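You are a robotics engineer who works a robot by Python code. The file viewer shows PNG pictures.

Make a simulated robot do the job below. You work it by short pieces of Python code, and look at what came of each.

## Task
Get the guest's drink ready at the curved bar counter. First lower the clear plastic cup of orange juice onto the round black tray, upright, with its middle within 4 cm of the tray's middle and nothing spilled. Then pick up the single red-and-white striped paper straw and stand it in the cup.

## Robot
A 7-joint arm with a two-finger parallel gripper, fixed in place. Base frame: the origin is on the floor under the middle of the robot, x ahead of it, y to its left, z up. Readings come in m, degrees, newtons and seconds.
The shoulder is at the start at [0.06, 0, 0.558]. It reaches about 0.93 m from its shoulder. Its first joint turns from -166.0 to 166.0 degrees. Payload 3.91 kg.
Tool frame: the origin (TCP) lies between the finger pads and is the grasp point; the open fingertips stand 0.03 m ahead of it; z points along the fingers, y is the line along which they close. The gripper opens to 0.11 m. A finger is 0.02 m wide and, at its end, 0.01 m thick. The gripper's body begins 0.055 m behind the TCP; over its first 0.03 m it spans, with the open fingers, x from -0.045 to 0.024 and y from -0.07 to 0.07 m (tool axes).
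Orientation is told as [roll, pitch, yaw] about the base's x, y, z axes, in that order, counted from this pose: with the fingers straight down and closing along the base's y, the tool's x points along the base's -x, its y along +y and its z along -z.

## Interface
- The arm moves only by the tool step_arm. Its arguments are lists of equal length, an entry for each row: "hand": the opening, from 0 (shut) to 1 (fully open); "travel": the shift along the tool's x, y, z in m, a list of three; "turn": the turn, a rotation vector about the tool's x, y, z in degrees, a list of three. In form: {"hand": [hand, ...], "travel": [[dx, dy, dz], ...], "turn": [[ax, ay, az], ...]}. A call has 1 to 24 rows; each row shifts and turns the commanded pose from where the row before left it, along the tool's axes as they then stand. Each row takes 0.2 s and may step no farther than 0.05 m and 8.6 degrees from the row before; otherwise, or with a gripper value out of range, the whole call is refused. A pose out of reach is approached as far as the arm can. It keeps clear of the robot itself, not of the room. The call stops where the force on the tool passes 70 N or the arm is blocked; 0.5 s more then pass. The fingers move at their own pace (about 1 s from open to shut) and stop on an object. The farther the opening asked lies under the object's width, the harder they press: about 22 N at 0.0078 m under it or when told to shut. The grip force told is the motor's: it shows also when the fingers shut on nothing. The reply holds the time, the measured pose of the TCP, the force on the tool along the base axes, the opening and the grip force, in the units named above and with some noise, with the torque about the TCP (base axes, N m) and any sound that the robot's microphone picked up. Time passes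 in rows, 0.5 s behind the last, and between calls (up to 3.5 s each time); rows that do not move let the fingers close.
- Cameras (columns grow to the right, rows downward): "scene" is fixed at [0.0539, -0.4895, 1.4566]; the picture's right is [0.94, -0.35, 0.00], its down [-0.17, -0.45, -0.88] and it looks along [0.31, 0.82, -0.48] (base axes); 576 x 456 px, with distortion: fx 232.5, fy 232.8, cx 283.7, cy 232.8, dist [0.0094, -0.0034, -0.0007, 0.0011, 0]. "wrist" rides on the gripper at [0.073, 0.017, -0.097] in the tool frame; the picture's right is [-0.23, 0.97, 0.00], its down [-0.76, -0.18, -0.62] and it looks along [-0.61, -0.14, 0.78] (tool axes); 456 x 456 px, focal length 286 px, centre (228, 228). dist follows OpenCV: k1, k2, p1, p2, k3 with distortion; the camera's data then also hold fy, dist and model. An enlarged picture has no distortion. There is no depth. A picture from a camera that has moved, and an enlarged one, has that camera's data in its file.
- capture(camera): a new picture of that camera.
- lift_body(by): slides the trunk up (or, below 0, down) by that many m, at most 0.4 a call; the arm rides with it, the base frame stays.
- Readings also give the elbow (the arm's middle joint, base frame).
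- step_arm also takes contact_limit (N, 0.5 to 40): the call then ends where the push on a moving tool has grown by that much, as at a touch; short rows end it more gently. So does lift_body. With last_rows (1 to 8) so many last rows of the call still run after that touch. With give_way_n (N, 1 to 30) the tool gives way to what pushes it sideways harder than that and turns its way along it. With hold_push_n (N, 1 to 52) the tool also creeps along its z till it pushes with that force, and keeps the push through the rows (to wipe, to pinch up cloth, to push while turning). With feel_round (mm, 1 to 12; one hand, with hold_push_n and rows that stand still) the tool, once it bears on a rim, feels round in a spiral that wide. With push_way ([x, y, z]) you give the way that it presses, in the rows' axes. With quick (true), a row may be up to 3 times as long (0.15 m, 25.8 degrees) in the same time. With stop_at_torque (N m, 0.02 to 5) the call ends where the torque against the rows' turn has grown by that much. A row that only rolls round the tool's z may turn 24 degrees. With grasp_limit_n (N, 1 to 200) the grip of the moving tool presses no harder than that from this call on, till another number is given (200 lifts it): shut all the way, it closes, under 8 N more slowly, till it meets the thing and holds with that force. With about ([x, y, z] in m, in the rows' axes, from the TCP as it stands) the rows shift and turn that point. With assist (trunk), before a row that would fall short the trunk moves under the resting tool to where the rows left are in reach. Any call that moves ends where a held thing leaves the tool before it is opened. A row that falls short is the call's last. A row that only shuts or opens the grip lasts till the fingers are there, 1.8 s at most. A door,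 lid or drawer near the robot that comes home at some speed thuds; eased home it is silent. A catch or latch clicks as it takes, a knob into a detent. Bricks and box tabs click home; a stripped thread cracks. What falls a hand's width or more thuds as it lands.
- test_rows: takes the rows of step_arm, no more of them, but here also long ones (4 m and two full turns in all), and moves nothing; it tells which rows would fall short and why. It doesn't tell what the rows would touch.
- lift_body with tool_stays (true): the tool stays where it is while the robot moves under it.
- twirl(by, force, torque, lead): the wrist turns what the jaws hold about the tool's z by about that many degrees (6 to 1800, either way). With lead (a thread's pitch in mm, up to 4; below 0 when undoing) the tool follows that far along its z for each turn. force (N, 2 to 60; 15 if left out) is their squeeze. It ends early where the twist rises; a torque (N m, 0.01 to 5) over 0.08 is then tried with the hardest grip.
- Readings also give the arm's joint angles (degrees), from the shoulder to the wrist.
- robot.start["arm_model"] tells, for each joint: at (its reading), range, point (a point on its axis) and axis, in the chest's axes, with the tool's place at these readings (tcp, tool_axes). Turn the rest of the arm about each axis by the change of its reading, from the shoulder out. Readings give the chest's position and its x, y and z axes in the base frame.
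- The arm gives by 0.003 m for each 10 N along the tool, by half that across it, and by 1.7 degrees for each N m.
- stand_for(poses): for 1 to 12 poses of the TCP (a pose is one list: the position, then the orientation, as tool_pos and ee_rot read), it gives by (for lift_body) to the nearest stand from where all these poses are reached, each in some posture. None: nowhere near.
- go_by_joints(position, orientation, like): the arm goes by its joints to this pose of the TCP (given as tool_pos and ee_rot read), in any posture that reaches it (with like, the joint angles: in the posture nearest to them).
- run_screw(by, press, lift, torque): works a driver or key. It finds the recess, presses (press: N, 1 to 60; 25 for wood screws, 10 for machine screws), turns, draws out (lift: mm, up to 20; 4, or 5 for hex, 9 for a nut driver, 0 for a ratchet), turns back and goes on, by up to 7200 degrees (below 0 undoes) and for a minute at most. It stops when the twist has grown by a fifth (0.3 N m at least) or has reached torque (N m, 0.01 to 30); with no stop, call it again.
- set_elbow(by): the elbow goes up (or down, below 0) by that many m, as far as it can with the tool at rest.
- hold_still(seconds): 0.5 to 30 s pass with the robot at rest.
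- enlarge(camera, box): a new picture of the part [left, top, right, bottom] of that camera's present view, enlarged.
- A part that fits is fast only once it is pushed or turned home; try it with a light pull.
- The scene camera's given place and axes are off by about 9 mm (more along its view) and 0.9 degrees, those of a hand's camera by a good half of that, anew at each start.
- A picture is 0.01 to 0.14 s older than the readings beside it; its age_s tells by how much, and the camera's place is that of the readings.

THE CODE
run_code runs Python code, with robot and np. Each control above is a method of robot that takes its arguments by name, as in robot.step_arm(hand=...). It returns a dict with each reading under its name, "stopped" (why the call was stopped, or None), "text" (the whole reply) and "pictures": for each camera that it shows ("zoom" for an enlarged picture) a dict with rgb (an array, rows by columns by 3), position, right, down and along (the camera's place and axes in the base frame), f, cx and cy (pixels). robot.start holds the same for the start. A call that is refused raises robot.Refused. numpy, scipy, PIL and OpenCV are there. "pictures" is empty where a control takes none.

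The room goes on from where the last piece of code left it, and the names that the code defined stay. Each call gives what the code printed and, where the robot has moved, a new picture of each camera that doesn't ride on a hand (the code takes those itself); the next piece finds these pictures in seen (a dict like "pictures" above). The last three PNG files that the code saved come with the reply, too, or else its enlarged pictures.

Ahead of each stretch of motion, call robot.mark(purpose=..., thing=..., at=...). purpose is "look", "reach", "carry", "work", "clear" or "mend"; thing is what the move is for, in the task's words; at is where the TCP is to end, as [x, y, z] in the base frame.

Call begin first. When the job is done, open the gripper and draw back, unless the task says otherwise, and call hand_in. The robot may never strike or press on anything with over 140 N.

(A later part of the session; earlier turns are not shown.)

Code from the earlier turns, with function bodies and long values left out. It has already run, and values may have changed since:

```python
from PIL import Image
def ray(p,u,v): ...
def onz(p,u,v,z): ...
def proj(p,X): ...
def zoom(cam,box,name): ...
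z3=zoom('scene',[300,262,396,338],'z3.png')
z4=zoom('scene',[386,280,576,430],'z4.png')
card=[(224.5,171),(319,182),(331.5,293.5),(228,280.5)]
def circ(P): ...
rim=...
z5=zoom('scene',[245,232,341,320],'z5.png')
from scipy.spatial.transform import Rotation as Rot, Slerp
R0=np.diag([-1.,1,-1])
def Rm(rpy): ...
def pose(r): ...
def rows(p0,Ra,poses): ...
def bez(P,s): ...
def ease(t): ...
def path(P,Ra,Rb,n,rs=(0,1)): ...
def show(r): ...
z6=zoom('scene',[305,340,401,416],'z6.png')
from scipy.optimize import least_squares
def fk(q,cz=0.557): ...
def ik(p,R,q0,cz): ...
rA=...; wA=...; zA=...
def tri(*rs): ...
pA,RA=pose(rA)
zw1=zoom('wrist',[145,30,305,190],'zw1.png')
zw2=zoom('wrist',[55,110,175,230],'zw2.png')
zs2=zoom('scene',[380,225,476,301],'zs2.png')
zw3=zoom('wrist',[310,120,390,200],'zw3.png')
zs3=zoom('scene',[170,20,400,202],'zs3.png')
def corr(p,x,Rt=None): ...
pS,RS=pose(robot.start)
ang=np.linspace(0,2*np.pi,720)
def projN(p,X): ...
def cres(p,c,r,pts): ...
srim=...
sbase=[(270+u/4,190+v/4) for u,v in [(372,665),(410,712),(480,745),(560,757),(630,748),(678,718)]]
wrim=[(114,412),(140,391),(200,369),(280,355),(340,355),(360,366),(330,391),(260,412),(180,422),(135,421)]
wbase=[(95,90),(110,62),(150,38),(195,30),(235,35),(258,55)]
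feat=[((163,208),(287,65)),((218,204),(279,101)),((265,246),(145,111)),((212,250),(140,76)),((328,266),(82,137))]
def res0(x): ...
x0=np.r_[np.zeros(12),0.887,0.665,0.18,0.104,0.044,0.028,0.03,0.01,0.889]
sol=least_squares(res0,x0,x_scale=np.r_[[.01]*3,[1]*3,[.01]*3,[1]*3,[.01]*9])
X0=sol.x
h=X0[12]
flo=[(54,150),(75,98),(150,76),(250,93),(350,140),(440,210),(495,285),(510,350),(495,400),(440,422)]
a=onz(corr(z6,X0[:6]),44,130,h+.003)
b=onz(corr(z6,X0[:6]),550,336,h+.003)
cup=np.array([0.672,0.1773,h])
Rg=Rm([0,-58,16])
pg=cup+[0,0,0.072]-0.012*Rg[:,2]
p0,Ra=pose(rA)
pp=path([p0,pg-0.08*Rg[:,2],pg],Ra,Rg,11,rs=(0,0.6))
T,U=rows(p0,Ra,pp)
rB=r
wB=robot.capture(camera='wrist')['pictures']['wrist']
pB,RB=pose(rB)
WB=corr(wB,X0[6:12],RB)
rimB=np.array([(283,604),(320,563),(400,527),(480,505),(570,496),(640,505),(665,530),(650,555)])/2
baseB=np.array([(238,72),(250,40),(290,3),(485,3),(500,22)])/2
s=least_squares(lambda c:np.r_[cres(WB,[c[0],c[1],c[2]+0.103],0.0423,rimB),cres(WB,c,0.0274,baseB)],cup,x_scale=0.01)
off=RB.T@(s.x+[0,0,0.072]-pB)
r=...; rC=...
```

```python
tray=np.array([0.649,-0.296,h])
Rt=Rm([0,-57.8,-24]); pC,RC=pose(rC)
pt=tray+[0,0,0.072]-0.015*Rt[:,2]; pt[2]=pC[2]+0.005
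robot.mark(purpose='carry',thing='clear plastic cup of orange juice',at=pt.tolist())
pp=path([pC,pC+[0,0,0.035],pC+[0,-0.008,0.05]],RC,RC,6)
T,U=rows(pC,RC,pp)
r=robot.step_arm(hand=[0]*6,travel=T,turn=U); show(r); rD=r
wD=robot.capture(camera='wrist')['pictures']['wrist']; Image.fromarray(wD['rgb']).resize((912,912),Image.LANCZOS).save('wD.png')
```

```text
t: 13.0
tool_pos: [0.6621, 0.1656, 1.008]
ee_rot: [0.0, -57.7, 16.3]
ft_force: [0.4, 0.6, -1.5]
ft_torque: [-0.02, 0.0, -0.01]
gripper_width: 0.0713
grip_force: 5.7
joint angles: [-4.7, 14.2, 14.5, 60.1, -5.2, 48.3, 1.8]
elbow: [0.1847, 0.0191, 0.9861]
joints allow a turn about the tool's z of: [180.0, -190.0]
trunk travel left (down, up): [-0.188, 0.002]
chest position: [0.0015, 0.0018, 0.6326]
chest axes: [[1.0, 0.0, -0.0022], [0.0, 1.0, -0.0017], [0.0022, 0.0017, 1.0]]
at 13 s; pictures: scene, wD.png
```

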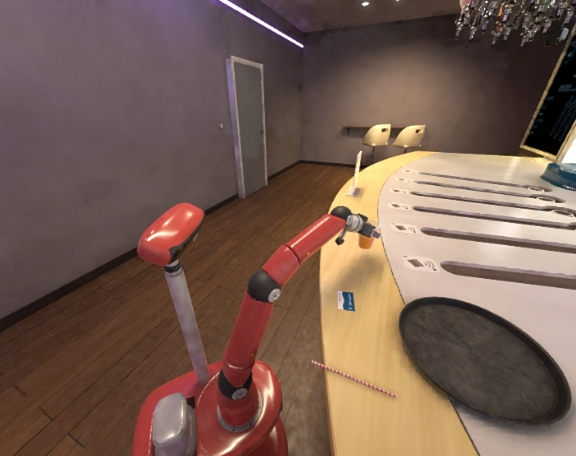

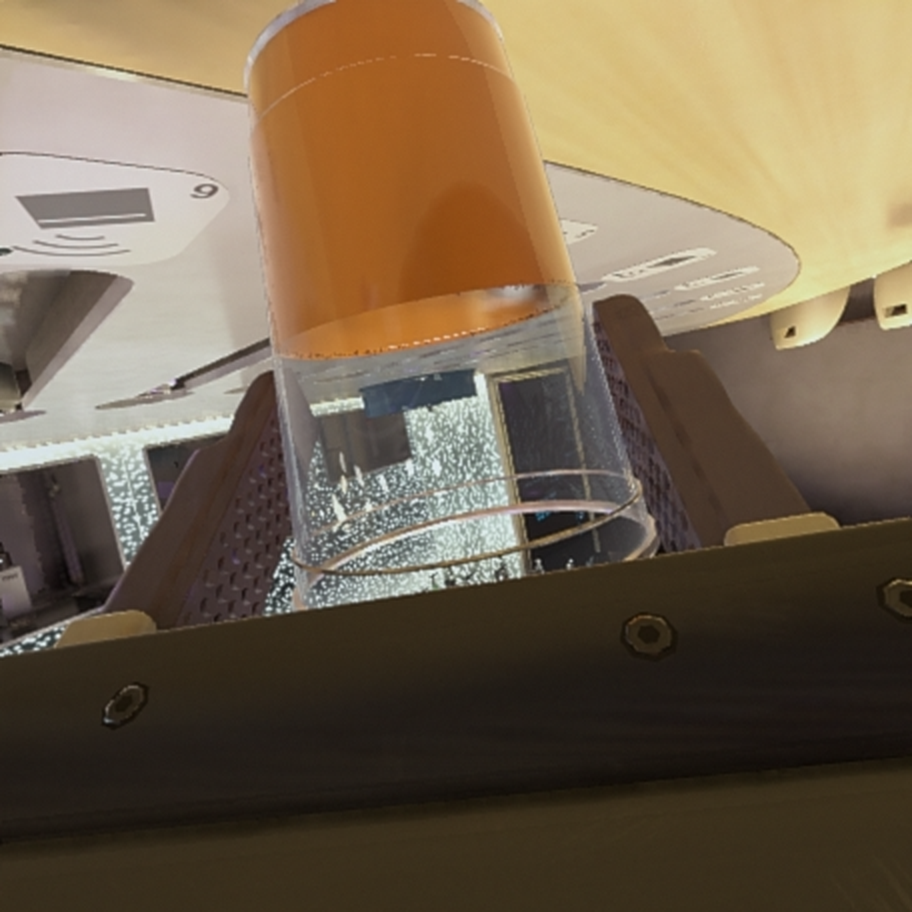

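```python
pD,RD=pose(rD)
pe=pt+[0,0,0.018]
pp=path([pD,[0.662,0.0,1.025],[pe[0],pe[1]+0.04,1.035],pe],RD,Rt,21)
T,U=rows(pD,RD,pp)
print(np.array([q for q,_ in pp])[8:]); print(np.linalg.norm(T,axis=1).max())
t=robot.test_rows(hand=[0]*21,travel=T,turn=U)['text']; print(t)
if 'every row' in t:
    r=robot.step_arm(hand=[0]*21,travel=T,turn=U); show(r); rE=r
    wE=robot.capture(camera='wrist')['pictures']['wrist']; Image.fromarray(wE['rgb']).resize((912,912),Image.LANCZOS).save('wE.png')
    zE=zoom('scene',[386,280,576,430],'zE.png')
```

```text
[[ 0.6557 -0.0172  1.0205]
 [ 0.6537 -0.0501  1.0213]
 [ 0.6515 -0.0833  1.0215]
 [ 0.6493 -0.1162  1.0209]
 [ 0.647  -0.1481  1.0195]
 [ 0.6447 -0.1785  1.0172]
 [ 0.6427 -0.2066  1.0137]
 [ 0.6408 -0.2319  1.0091]
 [ 0.6393 -0.2534  1.0033]
 [ 0.6382 -0.2705  0.9964]
 [ 0.6376 -0.2824  0.9892]
 [ 0.6374 -0.2889  0.9833]
 [ 0.6374 -0.2908  0.9809]]
0.03326293171048137
every row is in reach
t: 18.3
tool_pos: [0.6365, -0.2918, 0.9795]
ee_rot: [0.3, -57.9, -24.2]
ft_force: [0.5, 0.3, -1.5]
ft_torque: [-0.01, 0.02, -0.01]
gripper_width: 0.0713
grip_force: 5.7
joint angles: [25.6, 16.0, -3.4, 62.3, 6.9, 43.9, -6.6]
elbow: [0.1865, -0.0639, 0.9843]
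joints allow a turn about the tool's z of: [190.0, -180.0]
trunk travel left (down, up): [-0.188, 0.002]
chest position: [0.0013, -0.0001, 0.6334]
chest axes: [[1.0, 0.0, -0.002], [0.0, 1.0, 0.0002], [0.002, -0.0002, 1.0]]
at 18 s; pictures: scene, wE.png, zE.png
```

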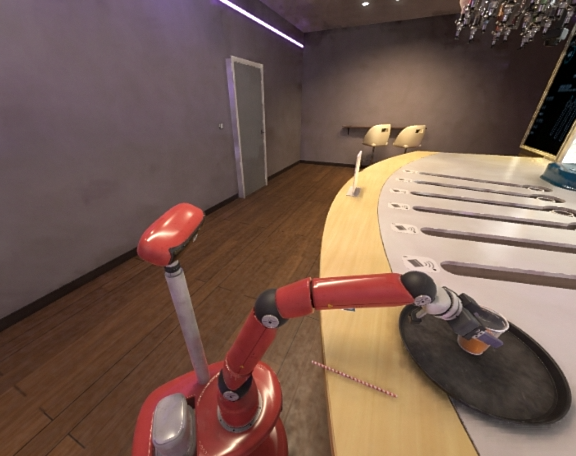

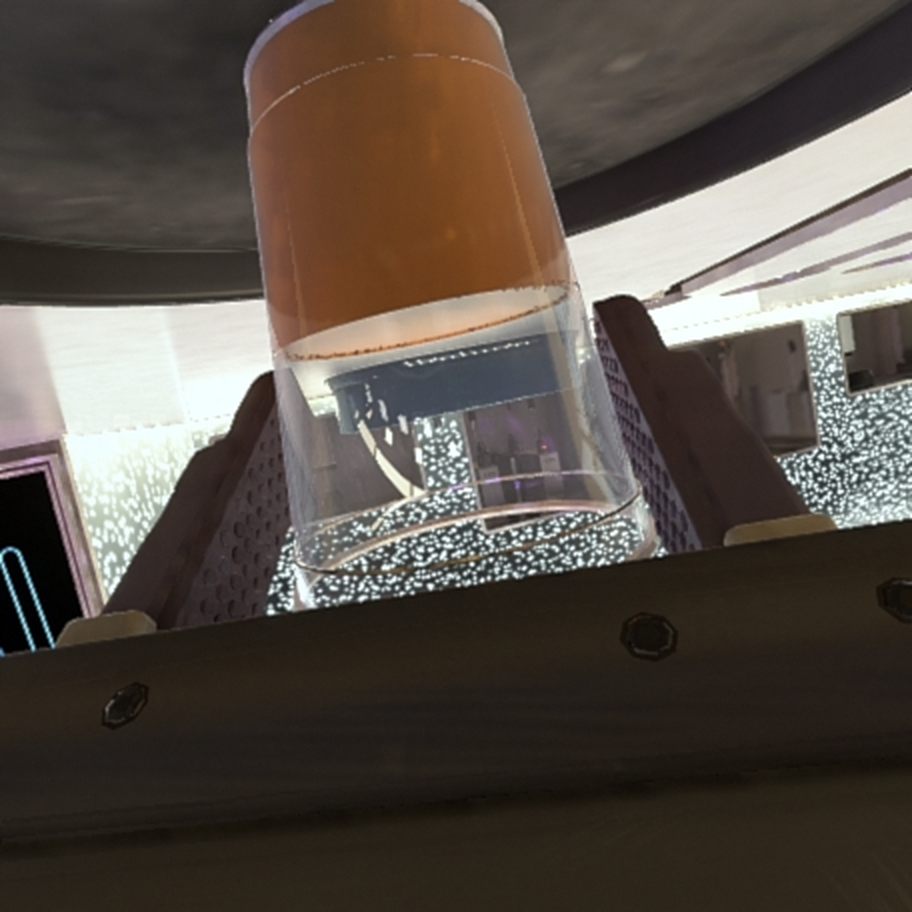

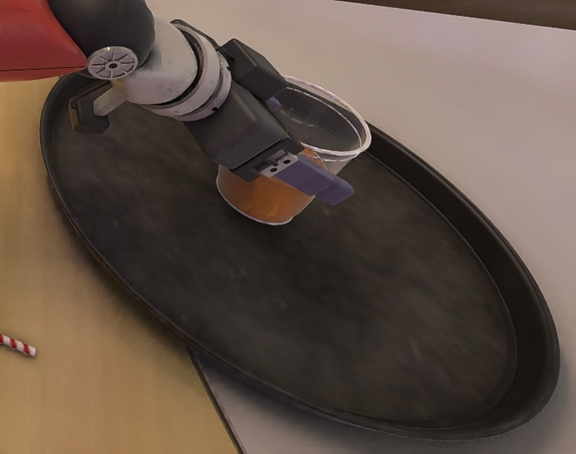

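```python
pE,RE=pose(rE); WE=corr(wE,X0[6:12],RE); Z4=corr(z4,X0[:6])
wf=np.array([(0,234),(130,248),(250,250),(560,187),(700,127),(800,72),(900,5)])/2
wr=np.array([(0,304),(130,306),(260,298),(570,236),(700,190),(800,146),(908,92)])/2
s1=least_squares(lambda c:np.r_[cres(WE,c[:3],c[3],wf),cres(Z4,c[:3],c[3],flo)/2],[.649,-.296,.885,.157],x_scale=0.01);print('floor',s1.x,s1.fun.round(1))
s2=least_squares(lambda c:np.r_[cres(WE,c[:3],c[3],wr),cres(Z4,c[:3],c[3],rim)/2],[.649,-.296,.9,.175],x_scale=0.01);print('rim',s2.x,s2.fun.round(1))
print('cup base by scene',circ([onz(Z4,*c,h+0.0216) for c in [(217,185),(225,202),(245,216),(270,224),(290,221)]])[:2],'by grip',pE+0.015*RE[:,2])
pp=[(pE+[0,0,-d],RE) for d in [0.003,0.007,0.010,0.012,0.0135,0.015,0.0165,0.018,0.0195,0.021,0.0225]]
T,U=rows(pE,RE,pp)
r=robot.step_arm(hand=[0]*len(T),travel=T,turn=U,contact_limit=1.6); show(r); rF=r
wF=robot.capture(camera='wrist')['pictures']['wrist']; Image.fromarray(wF['rgb']).resize((912,912),Image.LANCZOS).save('wF.png')
zF=zoom('scene',[425,295,521,371],'zF.png')
```

```text
floor [ 0.6493 -0.2969  0.8839  0.1577] [ 0.1  0.3  0.8 -0.5 -0.4 -0.1 -0.8  0.5  0.4 -0.6  0.3  1.   1.6  0.8
 -1.3  0.6 -0.7]
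rim [ 0.6478 -0.2964  0.9031  0.1736] [ 1.1  0.6 -0.2 -0.7 -0.5 -0.7 -0.7 -0.1  0.8  0.3  0.3 -0.1  0.5  0.2
 -1.1  0.6  1.2 -0.9 -1.3 -1.   0.2  1.  -0.2]
cup base by scene (array([ 0.6439, -0.2933]), np.float64(0.026732758409320354)) by grip [ 0.6481 -0.2969  0.9715]
t: 20.8
tool_pos: [0.6363, -0.2903, 0.962]
ee_rot: [0.2, -57.9, -24.1]
ft_force: [-1.0, 0.1, -1.2]
ft_torque: [-0.02, 0.0, 0.06]
gripper_width: 0.0714
grip_force: 5.7
joint angles: [25.4, 14.9, -3.3, 66.8, 6.9, 40.5, -6.9]
elbow: [0.1789, -0.0591, 0.9869]
joints allow a turn about the tool's z of: [190.0, -180.0]
trunk travel left (down, up): [-0.188, 0.002]
chest position: [0.0012, -0.0001, 0.6333]
chest axes: [[1.0, 0.0, -0.0019], [0.0, 1.0, 0.0001], [0.0019, -0.0001, 1.0]]
stopped in row 10: the force on the tool changed by as much as was asked; the commanded pose now lies on the row's line, as far along as the tool got
at 21 s; pictures: scene, wF.png, zF.png
```

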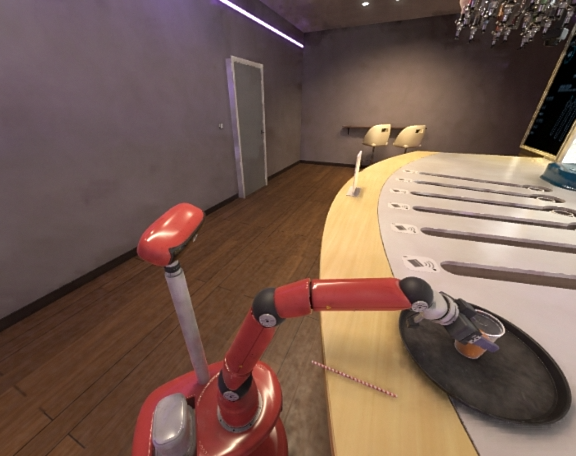

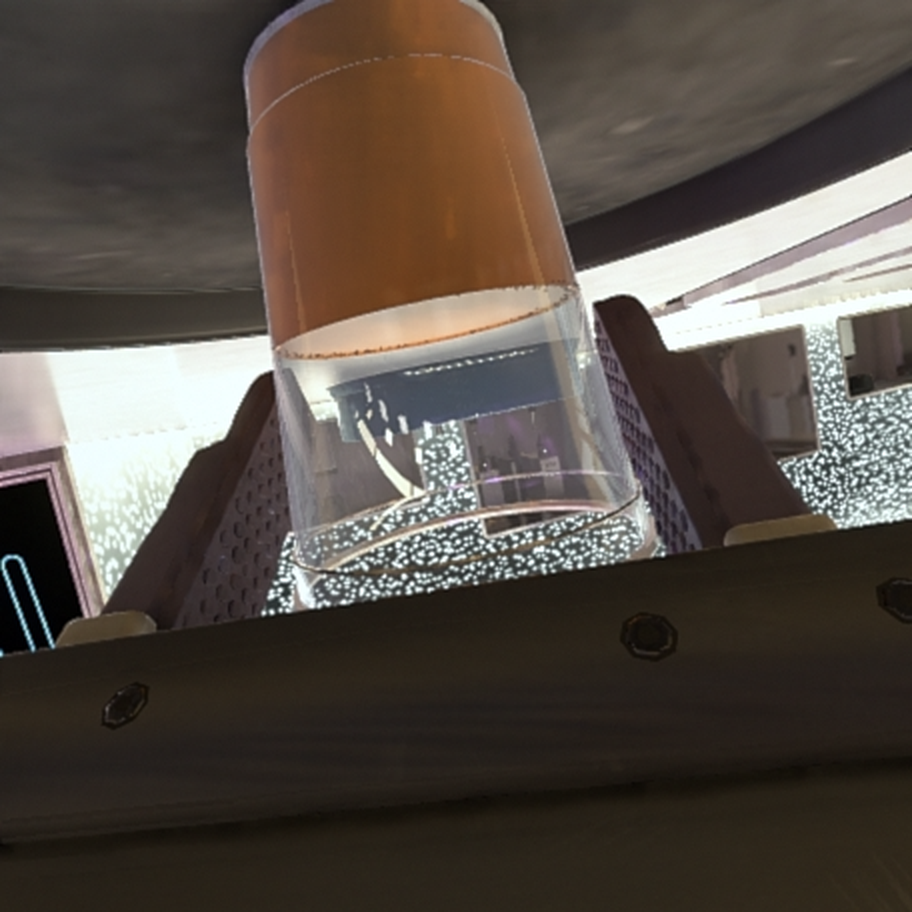

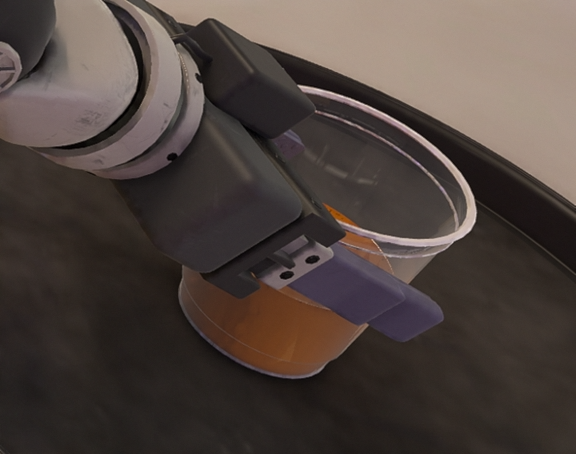

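```python
pF,RF=pose(rF)
robot.mark(purpose='clear',thing='clear plastic cup of orange juice',at=(pF-0.09*RF[:,2]).tolist())
r=robot.step_arm(hand=[1],travel=[[0,0,0]],turn=[[0,0,0]]); show(r); rG=r
wG=robot.capture(camera='wrist')['pictures']['wrist']; Image.fromarray(wG['rgb']).resize((912,912),Image.LANCZOS).save('wG.png')
pG,RG=pose(rG)
sa,sb=a.copy(),b.copy(); sd=(sb-sa)/np.linalg.norm(sb-sa); syaw=np.degrees(np.arctan2(sd[1],sd[0])); gs=sa+0.148*sd
pre=np.array([gs[0],gs[1],0.952]); Rp=Rm([0,-2,syaw])
pp=path([pG,pG-0.17*RG[:,2],pre+[0.035,0,0.06],pre],RG,Rp,20,rs=(0.25,1))
q=np.array(rG['joint angles'])
for P_,Q_ in pp:
    q,e=ik(P_,Q_,q,0.633); print(P_,RG.T@(P_-pG),q.round(0),round(e,2),fk(q,.633)[2][3])
T,U=rows(pG,RG,pp)
H=[1]*8+list(np.linspace(1,0.3,10)[1:])+[0.3]*3
print(robot.test_rows(hand=H,travel=T,turn=U)['text'])
```

```text
t: 21.6
tool_pos: [0.6353, -0.2909, 0.9621]
ee_rot: [0.2, -57.9, -24.1]
ft_force: [0.9, 0.1, 0.5]
mean force: [-0.3, 0.1, 0.04]
ft_torque: [0.05, 0.02, 0.01]
gripper_width: 0.1101
grip_force: 0.0
joint angles: [25.5, 15.0, -3.3, 66.7, 7.0, 40.6, -7.0]
elbow: [0.1805, -0.0601, 0.9884]
joints allow a turn about the tool's z of: [190.0, -180.0]
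trunk travel left (down, up): [-0.188, 0.002]
chest position: [0.0012, -0.0001, 0.6334]
chest axes: [[1.0, 0.0, -0.0019], [0.0, 1.0, 0.0001], [0.0019, -0.0001, 1.0]]
[ 0.6335 -0.2901  0.9633] [ 0.     -0.     -0.0023] [25. 15. -3. 67.  7. 41. -7.] 0.0 [ 0.1787 -0.0594  0.9856]
[ 0.6283 -0.2879  0.9668] [ 0.0001 -0.0001 -0.0089] [25. 14. -3. 68.  7. 41. -7.] 0.0 [ 0.1739 -0.0572  0.9875]
[ 0.6199 -0.2846  0.9721] [ 0.0004 -0.0004 -0.0194] [25. 13. -3. 69.  7. 41. -7.] 0.0 [ 0.1664 -0.0537  0.9904]
[ 0.6086 -0.2804  0.9788] [ 0.0011 -0.0012 -0.0332] [26. 11. -3. 70.  7. 42. -7.] 0.0 [ 0.1563 -0.0491  0.9939]
[ 0.5944 -0.2759  0.9864] [ 0.0025 -0.0028 -0.0497] [26.  9. -3. 71.  7. 42. -8.] 0.0 [ 0.1439 -0.0436  0.9976]
[ 0.5776 -0.2714  0.9942] [ 0.005  -0.0055 -0.0684] [26.  7. -4. 72.  7. 44. -7.] 0.0 [ 0.1315 -0.0381  1.0009]
[ 0.5584 -0.2675  1.0016] [ 0.0089 -0.0097 -0.0886] [26.  5. -4. 72.  6. 48. -7.] 0.0 [ 0.1212 -0.0336  1.0031]
[ 0.5371 -0.2644  1.008 ] [ 0.0145 -0.0155 -0.1095] [26.  3. -4. 71.  6. 54. -5.] 0.0 [ 0.1133 -0.0303  1.0046]
[ 0.5143 -0.2626  1.0126] [ 0.0221 -0.0231 -0.1303] [27.  3. -5. 69.  5. 60. -4.] 0.0 [ 0.108  -0.0286  1.0055]
[ 0.4905 -0.2623  1.0148] [ 0.0318 -0.0325 -0.15  ] [28.  2. -6. 67.  5. 67. -3.] 0.0 [ 0.1055 -0.0285  1.0058]
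[ 0.4667 -0.2634  1.0143] [ 0.0435 -0.0432 -0.1678] [28.  2. -6. 65.  5. 75. -2.] 0.0 [ 0.1054 -0.03    1.0057]
[ 0.4437 -0.2658  1.011 ] [ 0.0569 -0.0547 -0.1831] [29.  3. -7. 63.  4. 82. -2.] 0.0 [ 0.1073 -0.0329  1.0052]
[ 0.4223 -0.269   1.0051] [ 0.0716 -0.0663 -0.1954] [31.  4. -8. 61.  4. 88. -2.] 0.0 [ 0.1105 -0.0368  1.0045]
[ 0.4033 -0.2725  0.997 ] [ 0.0869 -0.0772 -0.2046] [32.  5. -9. 60.  4. 94. -2.] 0.0 [ 0.1142 -0.0411  1.0035]
[ 0.3871 -0.2758  0.9875] [ 0.1022 -0.0868 -0.211 ] [ 33.   5. -10.  59.   4.  99.  -1.] 0.0 [ 0.118  -0.0454  1.0024]
[ 0.3741 -0.2784  0.9774] [ 0.1165 -0.0945 -0.2147] [ 33.   6. -11.  60.   3. 103.  -1.] 0.0 [ 0.1215 -0.0493  1.0013]
[ 0.3645 -0.2801  0.9676] [ 0.129  -0.1    -0.2165] [ 34.   7. -11.  60.   3. 105.  -1.] 0.0 [ 0.1245 -0.0525  1.0004]
[ 0.358  -0.2809  0.9595] [ 0.1389 -0.1034 -0.2169] [ 34.   7. -12.  61.   2. 107.  -1.] 0.0 [ 0.127  -0.0549  0.9996]
[ 0.3543 -0.2811  0.954 ] [ 0.1453 -0.1051 -0.2167] [ 34.   8. -12.  61.   2. 108.  -0.] 0.0 [ 0.1287 -0.0564  0.9991]
[ 0.3531 -0.2812  0.952 ] [ 0.1476 -0.1056 -0.2166] [ 34.   8. -12.  61.   2. 109.  -0.] 0.0 [ 0.1293 -0.0569  0.9989]
every row is in reach
at 22 s; pictures: scene, wG.png
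```

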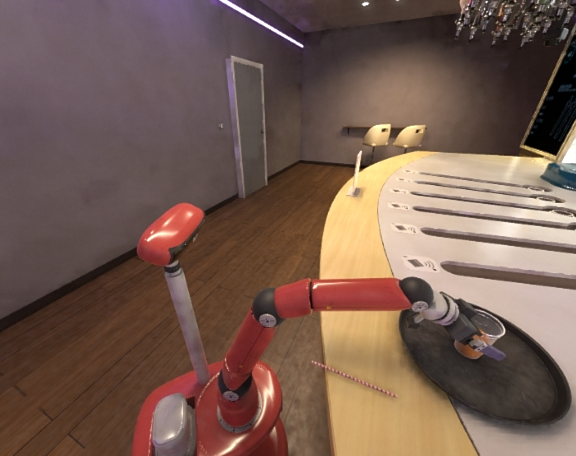

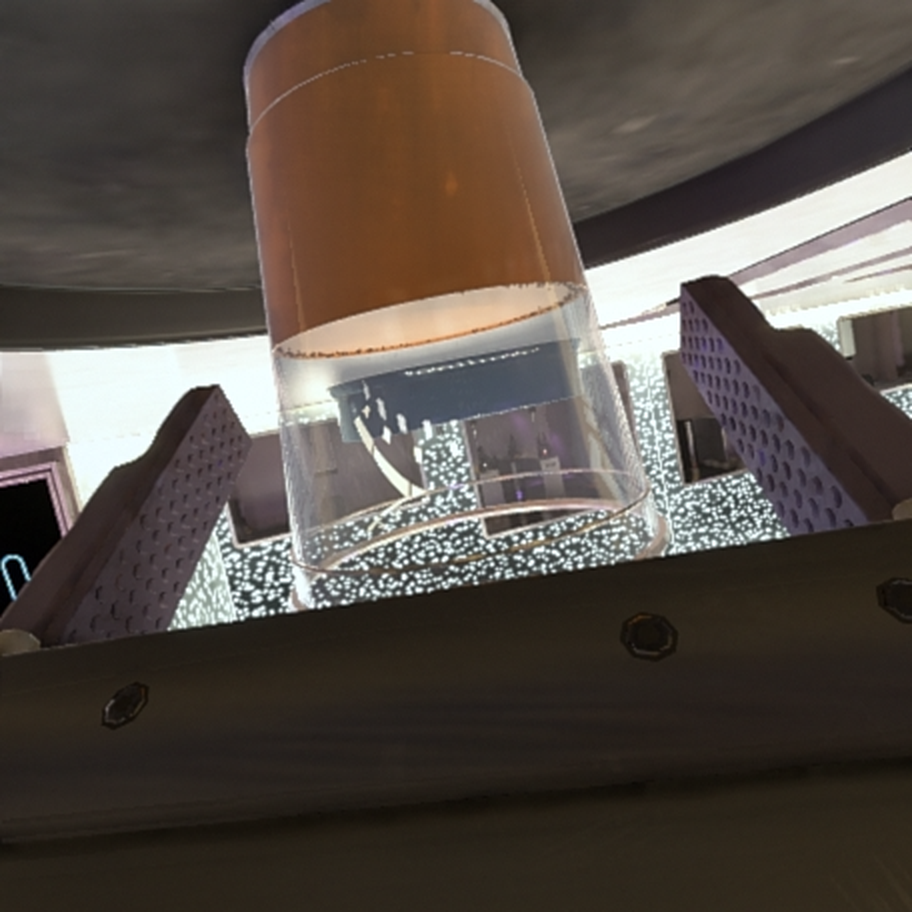

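```python
robot.mark(purpose='reach',thing='red-and-white striped paper straw',at=[gs[0],gs[1],0.910])
r=robot.step_arm(hand=[float(x) for x in H],travel=T,turn=U); show(r); rH=r
wH=robot.capture(camera='wrist')['pictures']['wrist']; Image.fromarray(wH['rgb']).resize((912,912),Image.LANCZOS).save('wH.png')
zH=zoom('scene',[325,335,421,411],'zH.png')
zI=zoom('scene',[425,295,521,371],'zI.png')
```

```text
t: 26.5
tool_pos: [0.3552, -0.2807, 0.9527]
ee_rot: [0.1, -1.8, -45.2]
ft_force: [-0.4, 0.3, 0.1]
ft_torque: [0.01, 0.04, -0.02]
gripper_width: 0.062
grip_force: 0.1
joint angles: [33.3, 8.3, -12.8, 60.8, 2.1, 109.3, 0.0]
elbow: [0.1293, -0.0582, 0.9973]
joints allow a turn about the tool's z of: [170.0, -170.0]
trunk travel left (down, up): [-0.188, 0.002]
chest position: [-0.0003, -0.0002, 0.634]
chest axes: [[1.0, 0.0, -0.001], [0.0, 1.0, 0.0002], [0.001, -0.0002, 1.0]]
at 28 s; pictures: scene, wH.png, zH.png, zI.png
```

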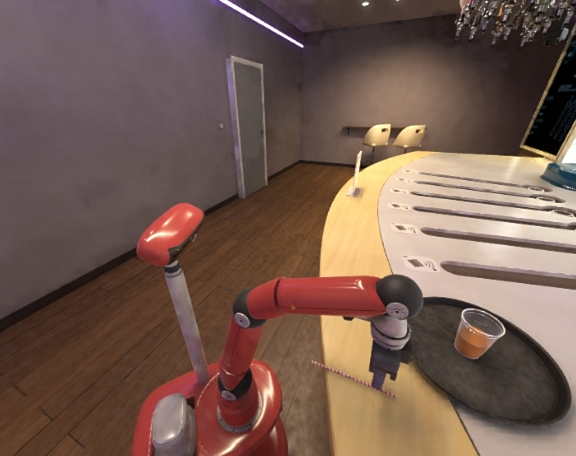

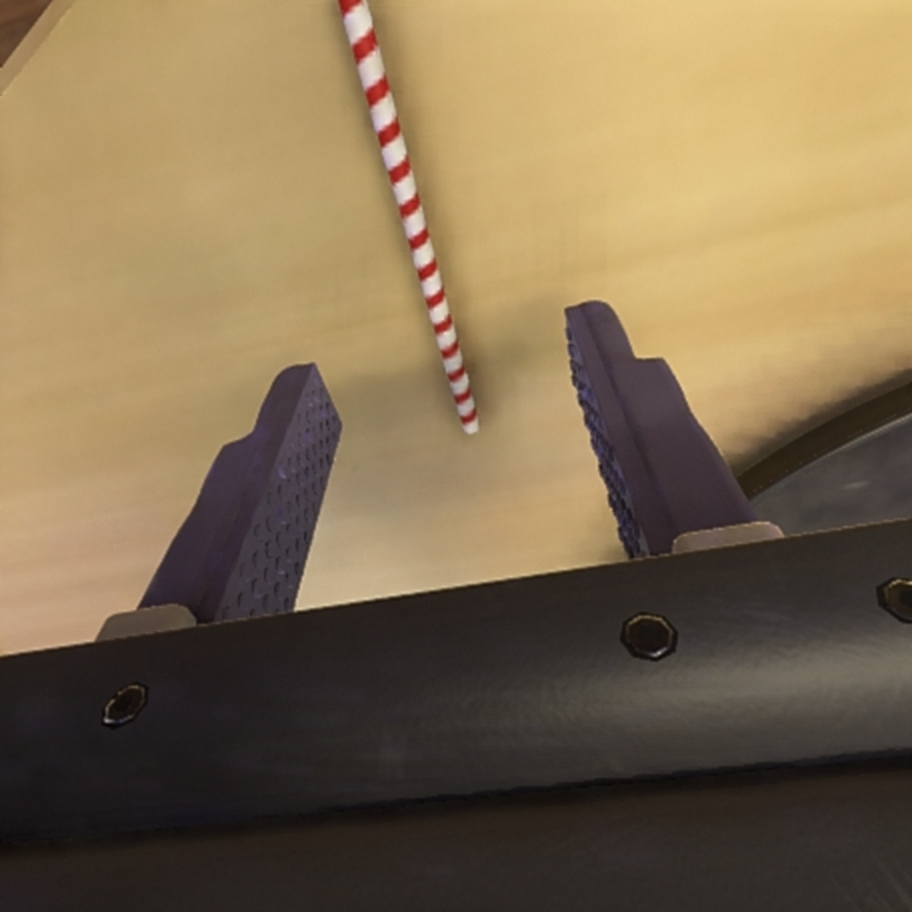

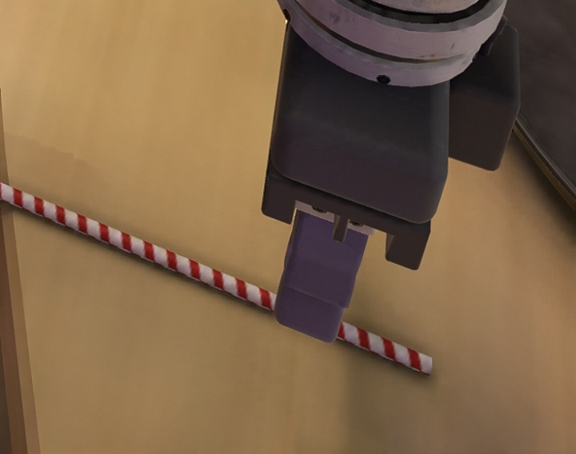

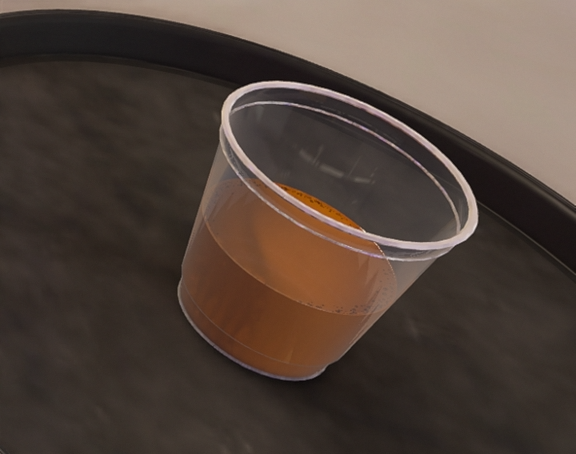

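```python
wH2=robot.capture(camera='wrist')['pictures']['wrist']; Image.fromarray(wH2['rgb']).resize((912,912),Image.LANCZOS).save('wH2.png')
# tool pose from camera data
Cc=np.c_[wA['right'],wA['down'],wA['along']]; RcT=RA.T@Cc; tcT=RA.T@(wA['position']-pA)
def toolof(w):
    R=np.c_[w['right'],w['down'],w['along']]@RcT.T; R=Rot.from_matrix(R).as_matrix(); return w['position']-R@tcT,R
pH,RH=toolof(wH2); print(pH,Rot.from_matrix(RH@R0).as_euler('xyz',degrees=True),tcT)
WH=corr(wH,X0[6:12],RH)
e1=onz(WH,472/2,431/2,h+.003); e0=onz(WH,353/2,3/2,h+.003); d=(e1-e0)/np.linalg.norm(e1-e0)
print(e0,e1,np.degrees(np.arctan2(d[1],d[0])),sb)
print(tri(ray(WH,236,215.5),ray(corr(zH,X0[:6]),431,365)))
print('finger',proj(corr(zH,X0[:6]),pH+RH@[0,-0.038,0.029]))
ZI=corr(zI,X0[:6])
rI=[(222,112),(238,88),(280,81),(340,94),(400,123),(450,164),(478,212),(462,243),(415,252),(350,236),(290,203),(240,156)]
bI=[(178,288),(190,320),(225,355),(270,376),(300,380),(322,373)]
print(circ([onz(ZI,*c,0.987) for c in rI])[:2],circ([onz(ZI,*c,0.884) for c in bI])[:2])
zJ=zoom('wrist',[150,100,280,230],'zJ.png')
zH2=zoom('scene',[325,335,421,411],'zH2.png')
```

```text
[ 0.3528 -0.2811  0.9511] [ -0.0392  -1.7583 -45.3113] [ 0.072   0.0182 -0.0982]
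[ 0.3012 -0.2316  0.8825] [ 0.3867 -0.3168  0.8825] -44.91472856090576 [ 0.3876 -0.3157  0.8825]
(array([ 0.3864, -0.3159,  0.8842]), [np.float64(0.0004), np.float64(0.0004)])
finger [304.3733 352.568 ]
(array([ 0.6437, -0.2928]), np.float64(0.04202685844851595)) (array([ 0.645 , -0.2924]), np.float64(0.027605536672306013))
at 28 s; pictures: wH2.png, zJ.png, zH2.png
```

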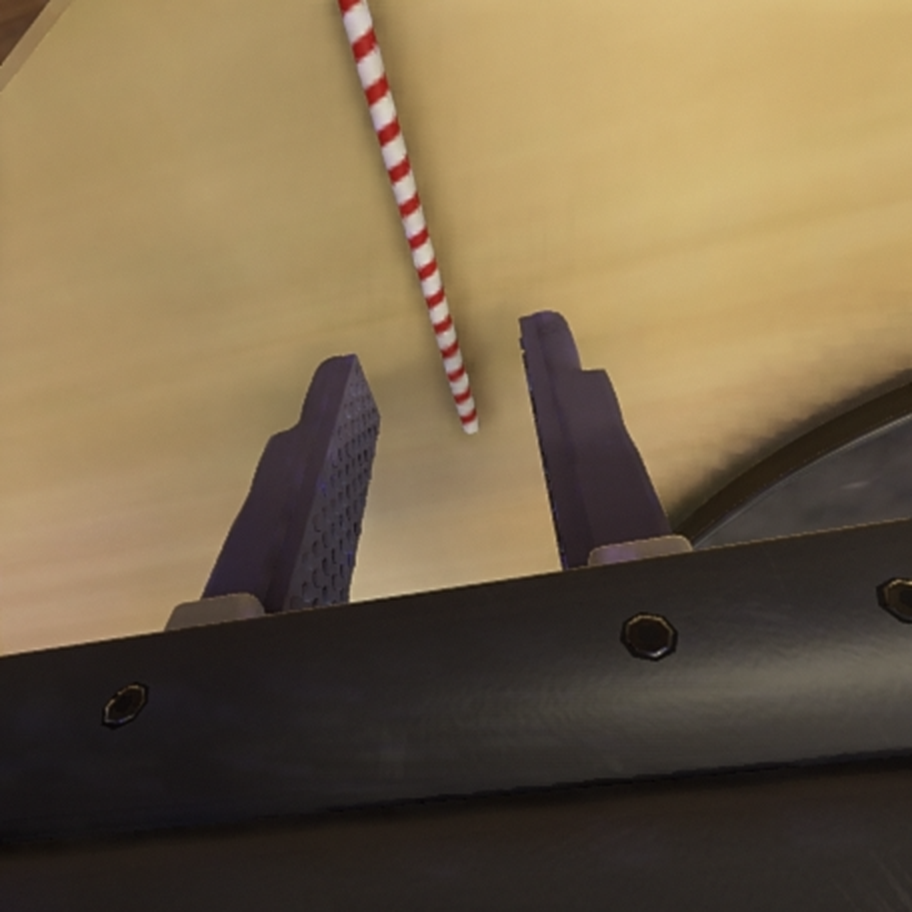

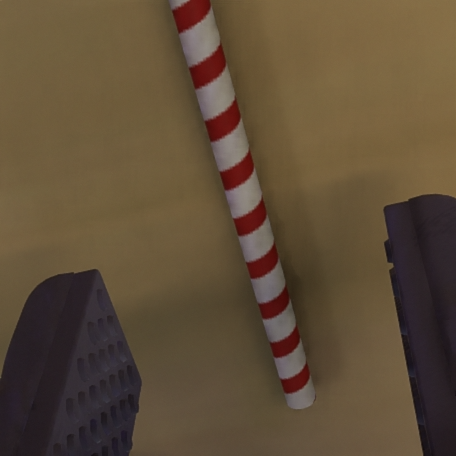

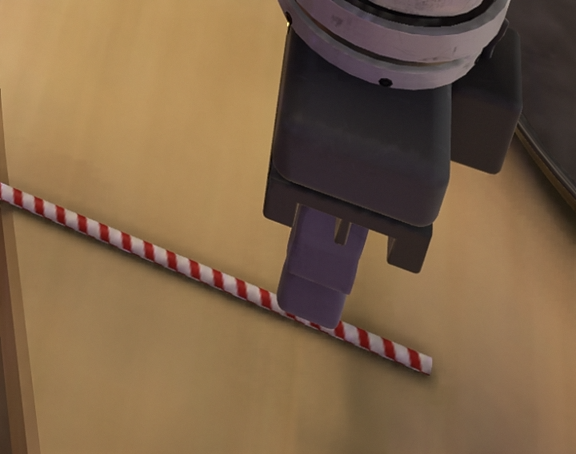

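```python
pH0=(pH+np.array(rH['tool_pos']))/2; RH0=pose(rH)[1]
g=np.array([0.3526,-0.2820,0]); Rs=Rm([0,0,-45])
sl=Slerp([0,1],Rot.from_matrix([RH0,Rs])); pp=[]
zs=[0.947,0.942,0.937,0.932,0.927,0.922,0.918,0.915,0.913,0.912,0.911,0.910,0.909,0.908,0.907,0.906,0.905]
for i,z in enumerate(zs):
    t=min(1,(i+1)/5); P_=pH0*(1-t)+g*t; P_[2]=z; pp.append((P_,sl(t).as_matrix()))
T,U=rows(pH0,RH0,pp)
r=robot.step_arm(hand=[0.18]*len(T),travel=T,turn=U,contact_limit=2.5); show(r); rK=r
wK=robot.capture(camera='wrist')['pictures']['wrist']
zK=zoom('wrist',[160,110,290,240],'zK.png')
zK2=zoom('scene',[325,335,421,411],'zK2.png')
```

```text
t: 31.4
tool_pos: [0.3528, -0.2813, 0.9102]
ee_rot: [0.1, 0.0, -44.7]
ft_force: [0.7, 0.7, 0.5]
ft_torque: [0.01, -0.01, -0.01]
gripper_width: 0.0199
grip_force: 0.2
joint angles: [32.9, 6.1, -12.8, 71.0, 1.6, 102.9, -0.5]
elbow: [0.1219, -0.05, 1.0]
joints allow a turn about the tool's z of: [170.0, -170.0]
trunk travel left (down, up): [-0.188, 0.002]
chest position: [-0.0003, -0.0002, 0.6339]
chest axes: [[1.0, 0.0, -0.001], [0.0, 1.0, 0.0002], [0.001, -0.0002, 1.0]]
stopped in row 15: the force on the tool changed by as much as was asked; the commanded pose now lies on the row's line, as far along as the tool got
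at 31 s; pictures: scene, zK.png, zK2.png
```

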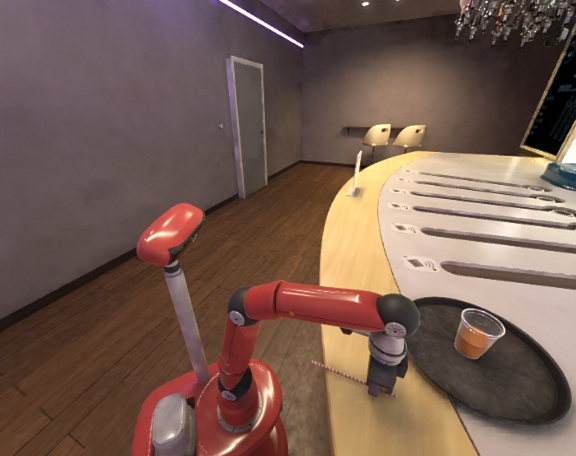

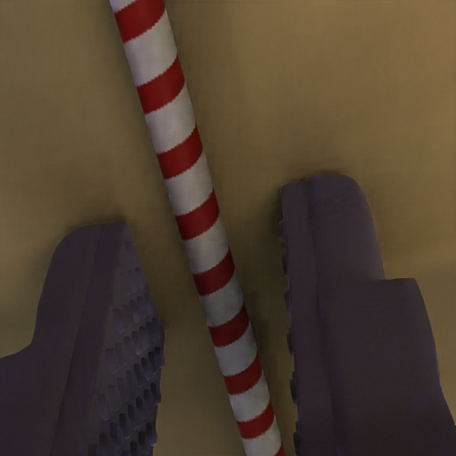

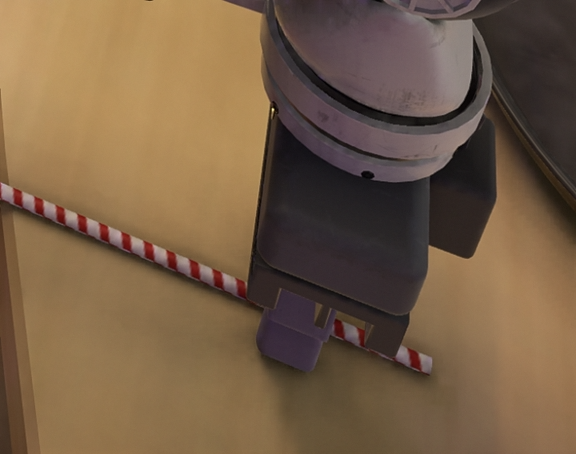

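```python
r=robot.step_arm(hand=[0],travel=[[0,0,0]],turn=[[0,0,0]],grasp_limit_n=5); show(r); rL=r
zL=zoom('wrist',[160,110,290,240],'zL.png')
```

```text
t: 32.9
tool_pos: [0.3526, -0.2808, 0.91]
ee_rot: [0.2, -0.1, -44.7]
ft_force: [-1.6, 0.0, 1.5]
mean force: [-0.25, 0.07, 0.79]
ft_torque: [0.01, 0.09, 0.01]
gripper_width: 0.0047
grip_force: 18.9
joint angles: [32.9, 6.0, -12.7, 71.3, 1.6, 102.6, -0.5]
elbow: [0.1193, -0.0453, 1.0049]
joints allow a turn about the tool's z of: [170.0, -170.0]
trunk travel left (down, up): [-0.188, 0.002]
chest position: [-0.0004, -0.0001, 0.634]
chest axes: [[1.0, 0.0, -0.0007], [0.0, 1.0, 0.0001], [0.0007, -0.0001, 1.0]]
at 33 s; pictures: scene, zL.png
```

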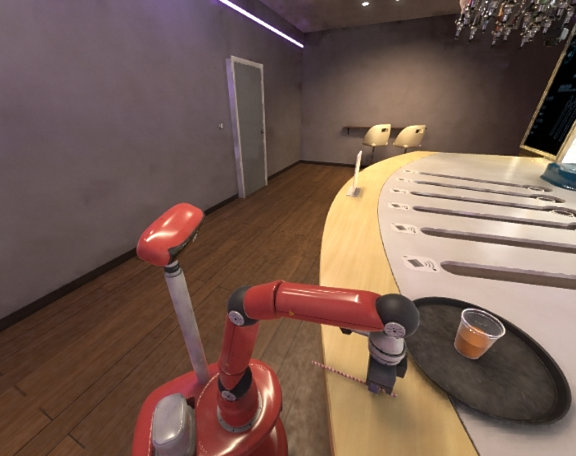

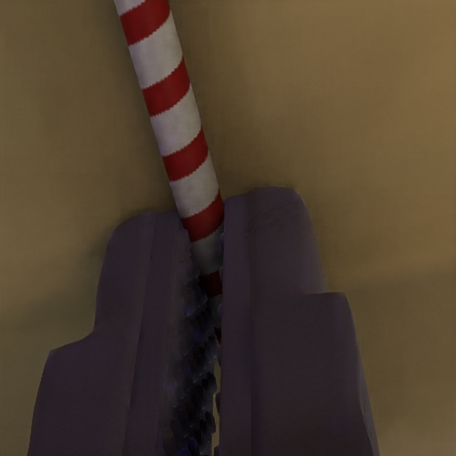

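```python
pL,RL=pose(rL)
cup2=np.array([0.6465,-0.2945,0.884])
robot.mark(purpose='carry',thing='red-and-white striped paper straw',at=[0.66,-0.30,1.035])
pp=path([pL,pL+[0,0,0.045]],RL,RL,5)
T,U=rows(pL,RL,pp)
r=robot.step_arm(hand=[0]*5,travel=T,turn=U); show(r); rM=r
zM=zoom('wrist',[160,110,290,240],'zM.png')
zM2=zoom('scene',[300,320,430,423],'zM2.png')
pM,RM=pose(rM)
endT=np.array([0.148,0,0.027])
Rv=Rm([0,-88,-27]); pv=cup2+[0,0,0.103+0.022]-Rv@endT
pp=path([pM,pM+[0.03,0,0.11],pv+[-0.14,0.02,0.0],pv],RM,Rv,20,rs=(0,0.95))
q=np.array(rM['joint angles'])
for P_,Q_ in pp:
    q,e=ik(P_,Q_,q,0.633); print(P_,P_+Q_@endT,q.round(0),round(e,2),fk(q,.633)[2][3])
T,U=rows(pM,RM,pp); print(np.linalg.norm(U,axis=1).max())
print(robot.test_rows(hand=[0]*20,travel=T,turn=U)['text'])
```

```text
t: 34.2
tool_pos: [0.3533, -0.2797, 0.955]
ee_rot: [0.2, -0.1, -44.7]
ft_force: [0.5, -0.6, 0.4]
ft_torque: [0.03, 0.0, -0.01]
gripper_width: 0.0052
grip_force: 5.2
joint angles: [33.6, 9.4, -13.2, 58.9, 2.5, 111.7, -1.0]
elbow: [0.1368, -0.0626, 0.9978]
joints allow a turn about the tool's z of: [180.0, -170.0]
trunk travel left (down, up): [-0.188, 0.002]
chest position: [-0.0002, -0.0003, 0.634]
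chest axes: [[1.0, 0.0, -0.0011], [0.0, 1.0, 0.0002], [0.0011, -0.0002, 1.0]]
[ 0.354  -0.2797  0.9576] [ 0.249  -0.176   0.9285] [ 33.   9. -13.  59.   3. 111.  -1.] 0.0 [ 0.1363 -0.0612  0.9968]
[ 0.3562 -0.2797  0.9649] [ 0.2515 -0.1772  0.9307] [ 33.   9. -13.  58.   3. 111.  -1.] 0.0 [ 0.1347 -0.06    0.9973]
[ 0.3601 -0.2795  0.9762] [ 0.2562 -0.1792  0.9341] [ 33.   9. -13.  56.   3. 109.  -1.] 0.0 [ 0.1326 -0.0583  0.998 ]
[ 0.366  -0.2792  0.9909] [ 0.2638 -0.1821  0.9385] [ 33.   8. -13.  54.   4. 108.  -1.] 0.0 [ 0.1303 -0.0564  0.9987]
[ 0.3743 -0.2787  1.0082] [ 0.2749 -0.186   0.9437] [ 33.   8. -12.  52.   5. 105.  -1.] 0.0 [ 0.1284 -0.0544  0.9994]
[ 0.3852 -0.2779  1.0272] [ 0.2902 -0.1909  0.9495] [ 32.   7. -12.  50.   5. 102.  -1.] 0.0 [ 0.127  -0.0524  1.    ]
[ 0.3989 -0.277   1.047 ] [ 0.3099 -0.197   0.9558] [ 32.   7. -11.  48.   6.  98.  -0.] 0.0 [ 0.1262 -0.0504  1.0004]
[ 0.4155 -0.276   1.0667] [ 0.3343 -0.2043  0.9624] [ 31.   7. -11.  47.   6.  93.  -0.] 0.0 [ 0.1258 -0.0482  1.0008]
[ 0.4345 -0.2751  1.0856] [ 0.3628 -0.2126  0.9691] [ 30.   6. -10.  46.   6.  87.   0.] 0.0 [ 0.1256 -0.0458  1.0011]
[ 0.4558 -0.2745  1.1029] [ 0.395  -0.2219  0.9757] [29.  6. -9. 47.  5. 80.  1.] 0.0 [ 0.1257 -0.0433  1.0014]
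[ 0.4787 -0.2742  1.118 ] [ 0.4297 -0.232   0.9822] [27.  6. -9. 48.  5. 72.  1.] 0.0 [ 0.1264 -0.0412  1.0015]
[ 0.5024 -0.2745  1.1306] [ 0.4659 -0.2425  0.9882] [26.  6. -8. 49.  4. 64.  1.] 0.0 [ 0.1283 -0.0398  1.0013]
[ 0.5262 -0.2752  1.1405] [ 0.502  -0.2531  0.9936] [25.  7. -7. 51.  3. 55.  1.] 0.0 [ 0.1319 -0.0396  1.0006]
[ 0.5491 -0.2765  1.1477] [ 0.5366 -0.2633  0.9984] [24.  8. -7. 52.  3. 47.  0.] 0.0 [ 0.1375 -0.0404  0.9994]
[ 0.5704 -0.2781  1.1526] [ 0.5685 -0.2728  1.0023] [24.  9. -6. 53.  3. 40. -0.] 0.0 [ 0.1447 -0.0424  0.9976]
[ 0.5893 -0.2799  1.1555] [ 0.5962 -0.281   1.0053] [23. 10. -6. 53.  3. 34. -1.] 0.0 [ 0.1531 -0.0451  0.9952]
[ 0.605  -0.2817  1.1571] [ 0.6186 -0.2875  1.0074] [23. 12. -6. 53.  3. 30. -1.] 0.0 [ 0.1618 -0.0482  0.9925]
[ 0.6169 -0.2832  1.1577] [ 0.6348 -0.2921  1.0086] [23. 13. -5. 53.  3. 27. -1.] 0.0 [ 0.1699 -0.0512  0.9897]
[ 0.6244 -0.2842  1.1578] [ 0.6439 -0.2941  1.009 ] [23. 14. -5. 51.  3. 27. -1.] 0.0 [ 0.1767 -0.0537  0.9872]
[ 0.6271 -0.2846  1.1579] [ 0.6465 -0.2945  1.009 ] [23. 15. -5. 51.  3. 27. -1.] 0.0 [ 0.1797 -0.0548  0.986 ]
7.041599583313748
every row is in reach
at 34 s; pictures: scene, zM.png, zM2.png
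```

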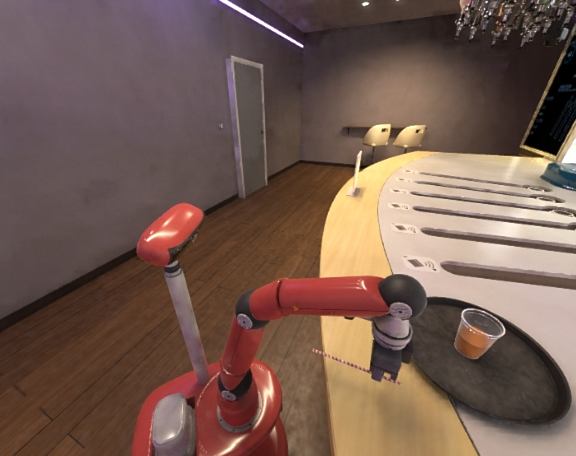

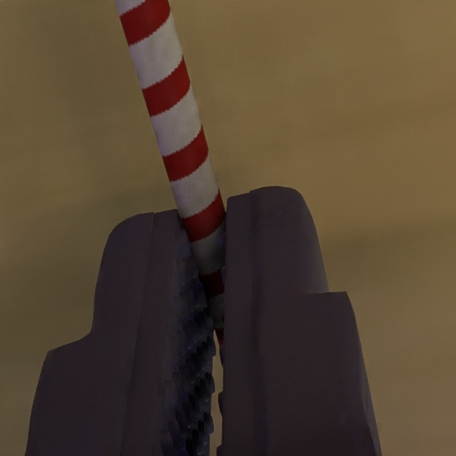

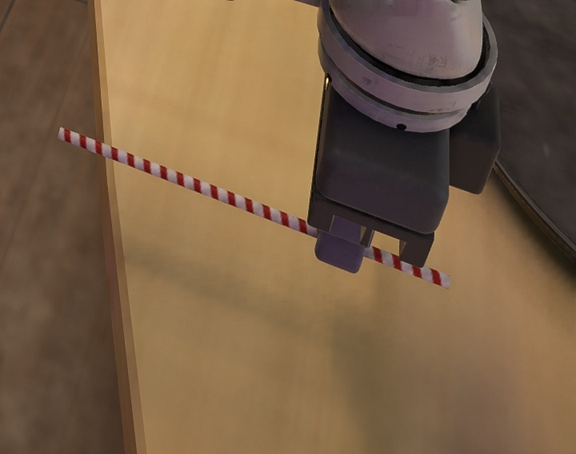

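```python
r=robot.step_arm(hand=[0]*20,travel=T,turn=U); show(r); rN=r
wN=robot.capture(camera='wrist')['pictures']['wrist']; Image.fromarray(wN['rgb']).resize((912,912),Image.LANCZOS).save('wN.png')
zN=zoom('scene',[410,235,576,367],'zN.png')
pN,RN=pose(rN)
for t in [endT,[0,0,0.027],[-0.049,0,0.027]]: print(pN+RN@t,proj(corr(zN,X0[:6]),pN+RN@t))
zN2=zoom('wrist',[160,110,290,240],'zN2.png')
```

```text
t: 38.7
tool_pos: [0.6269, -0.2865, 1.1574]
ee_rot: [-9.8, -87.9, -17.5]
ft_force: [0.7, 0.4, -0.4]
ft_torque: [0.02, -0.02, -0.02]
gripper_width: 0.0052
grip_force: 5.5
joint angles: [22.8, 14.8, -6.1, 50.2, 3.1, 27.0, -1.5]
elbow: [0.1807, -0.0545, 0.9865]
joints allow a turn about the tool's z of: [190.0, -190.0]
trunk travel left (down, up): [-0.188, 0.002]
chest position: [0.0013, -0.0001, 0.6337]
chest axes: [[1.0, 0.0, -0.0018], [0.0, 1.0, 0.0], [0.0018, 0.0, 1.0]]
[ 0.6457 -0.2972  1.0085] [273.5224 281.3116]
[ 0.6509 -0.2989  1.1564] [384.1726 107.522 ]
[ 0.6526 -0.2994  1.2054] [428.2944  38.2235]
at 39 s; pictures: scene, wN.png, zN.png, zN2.png
```

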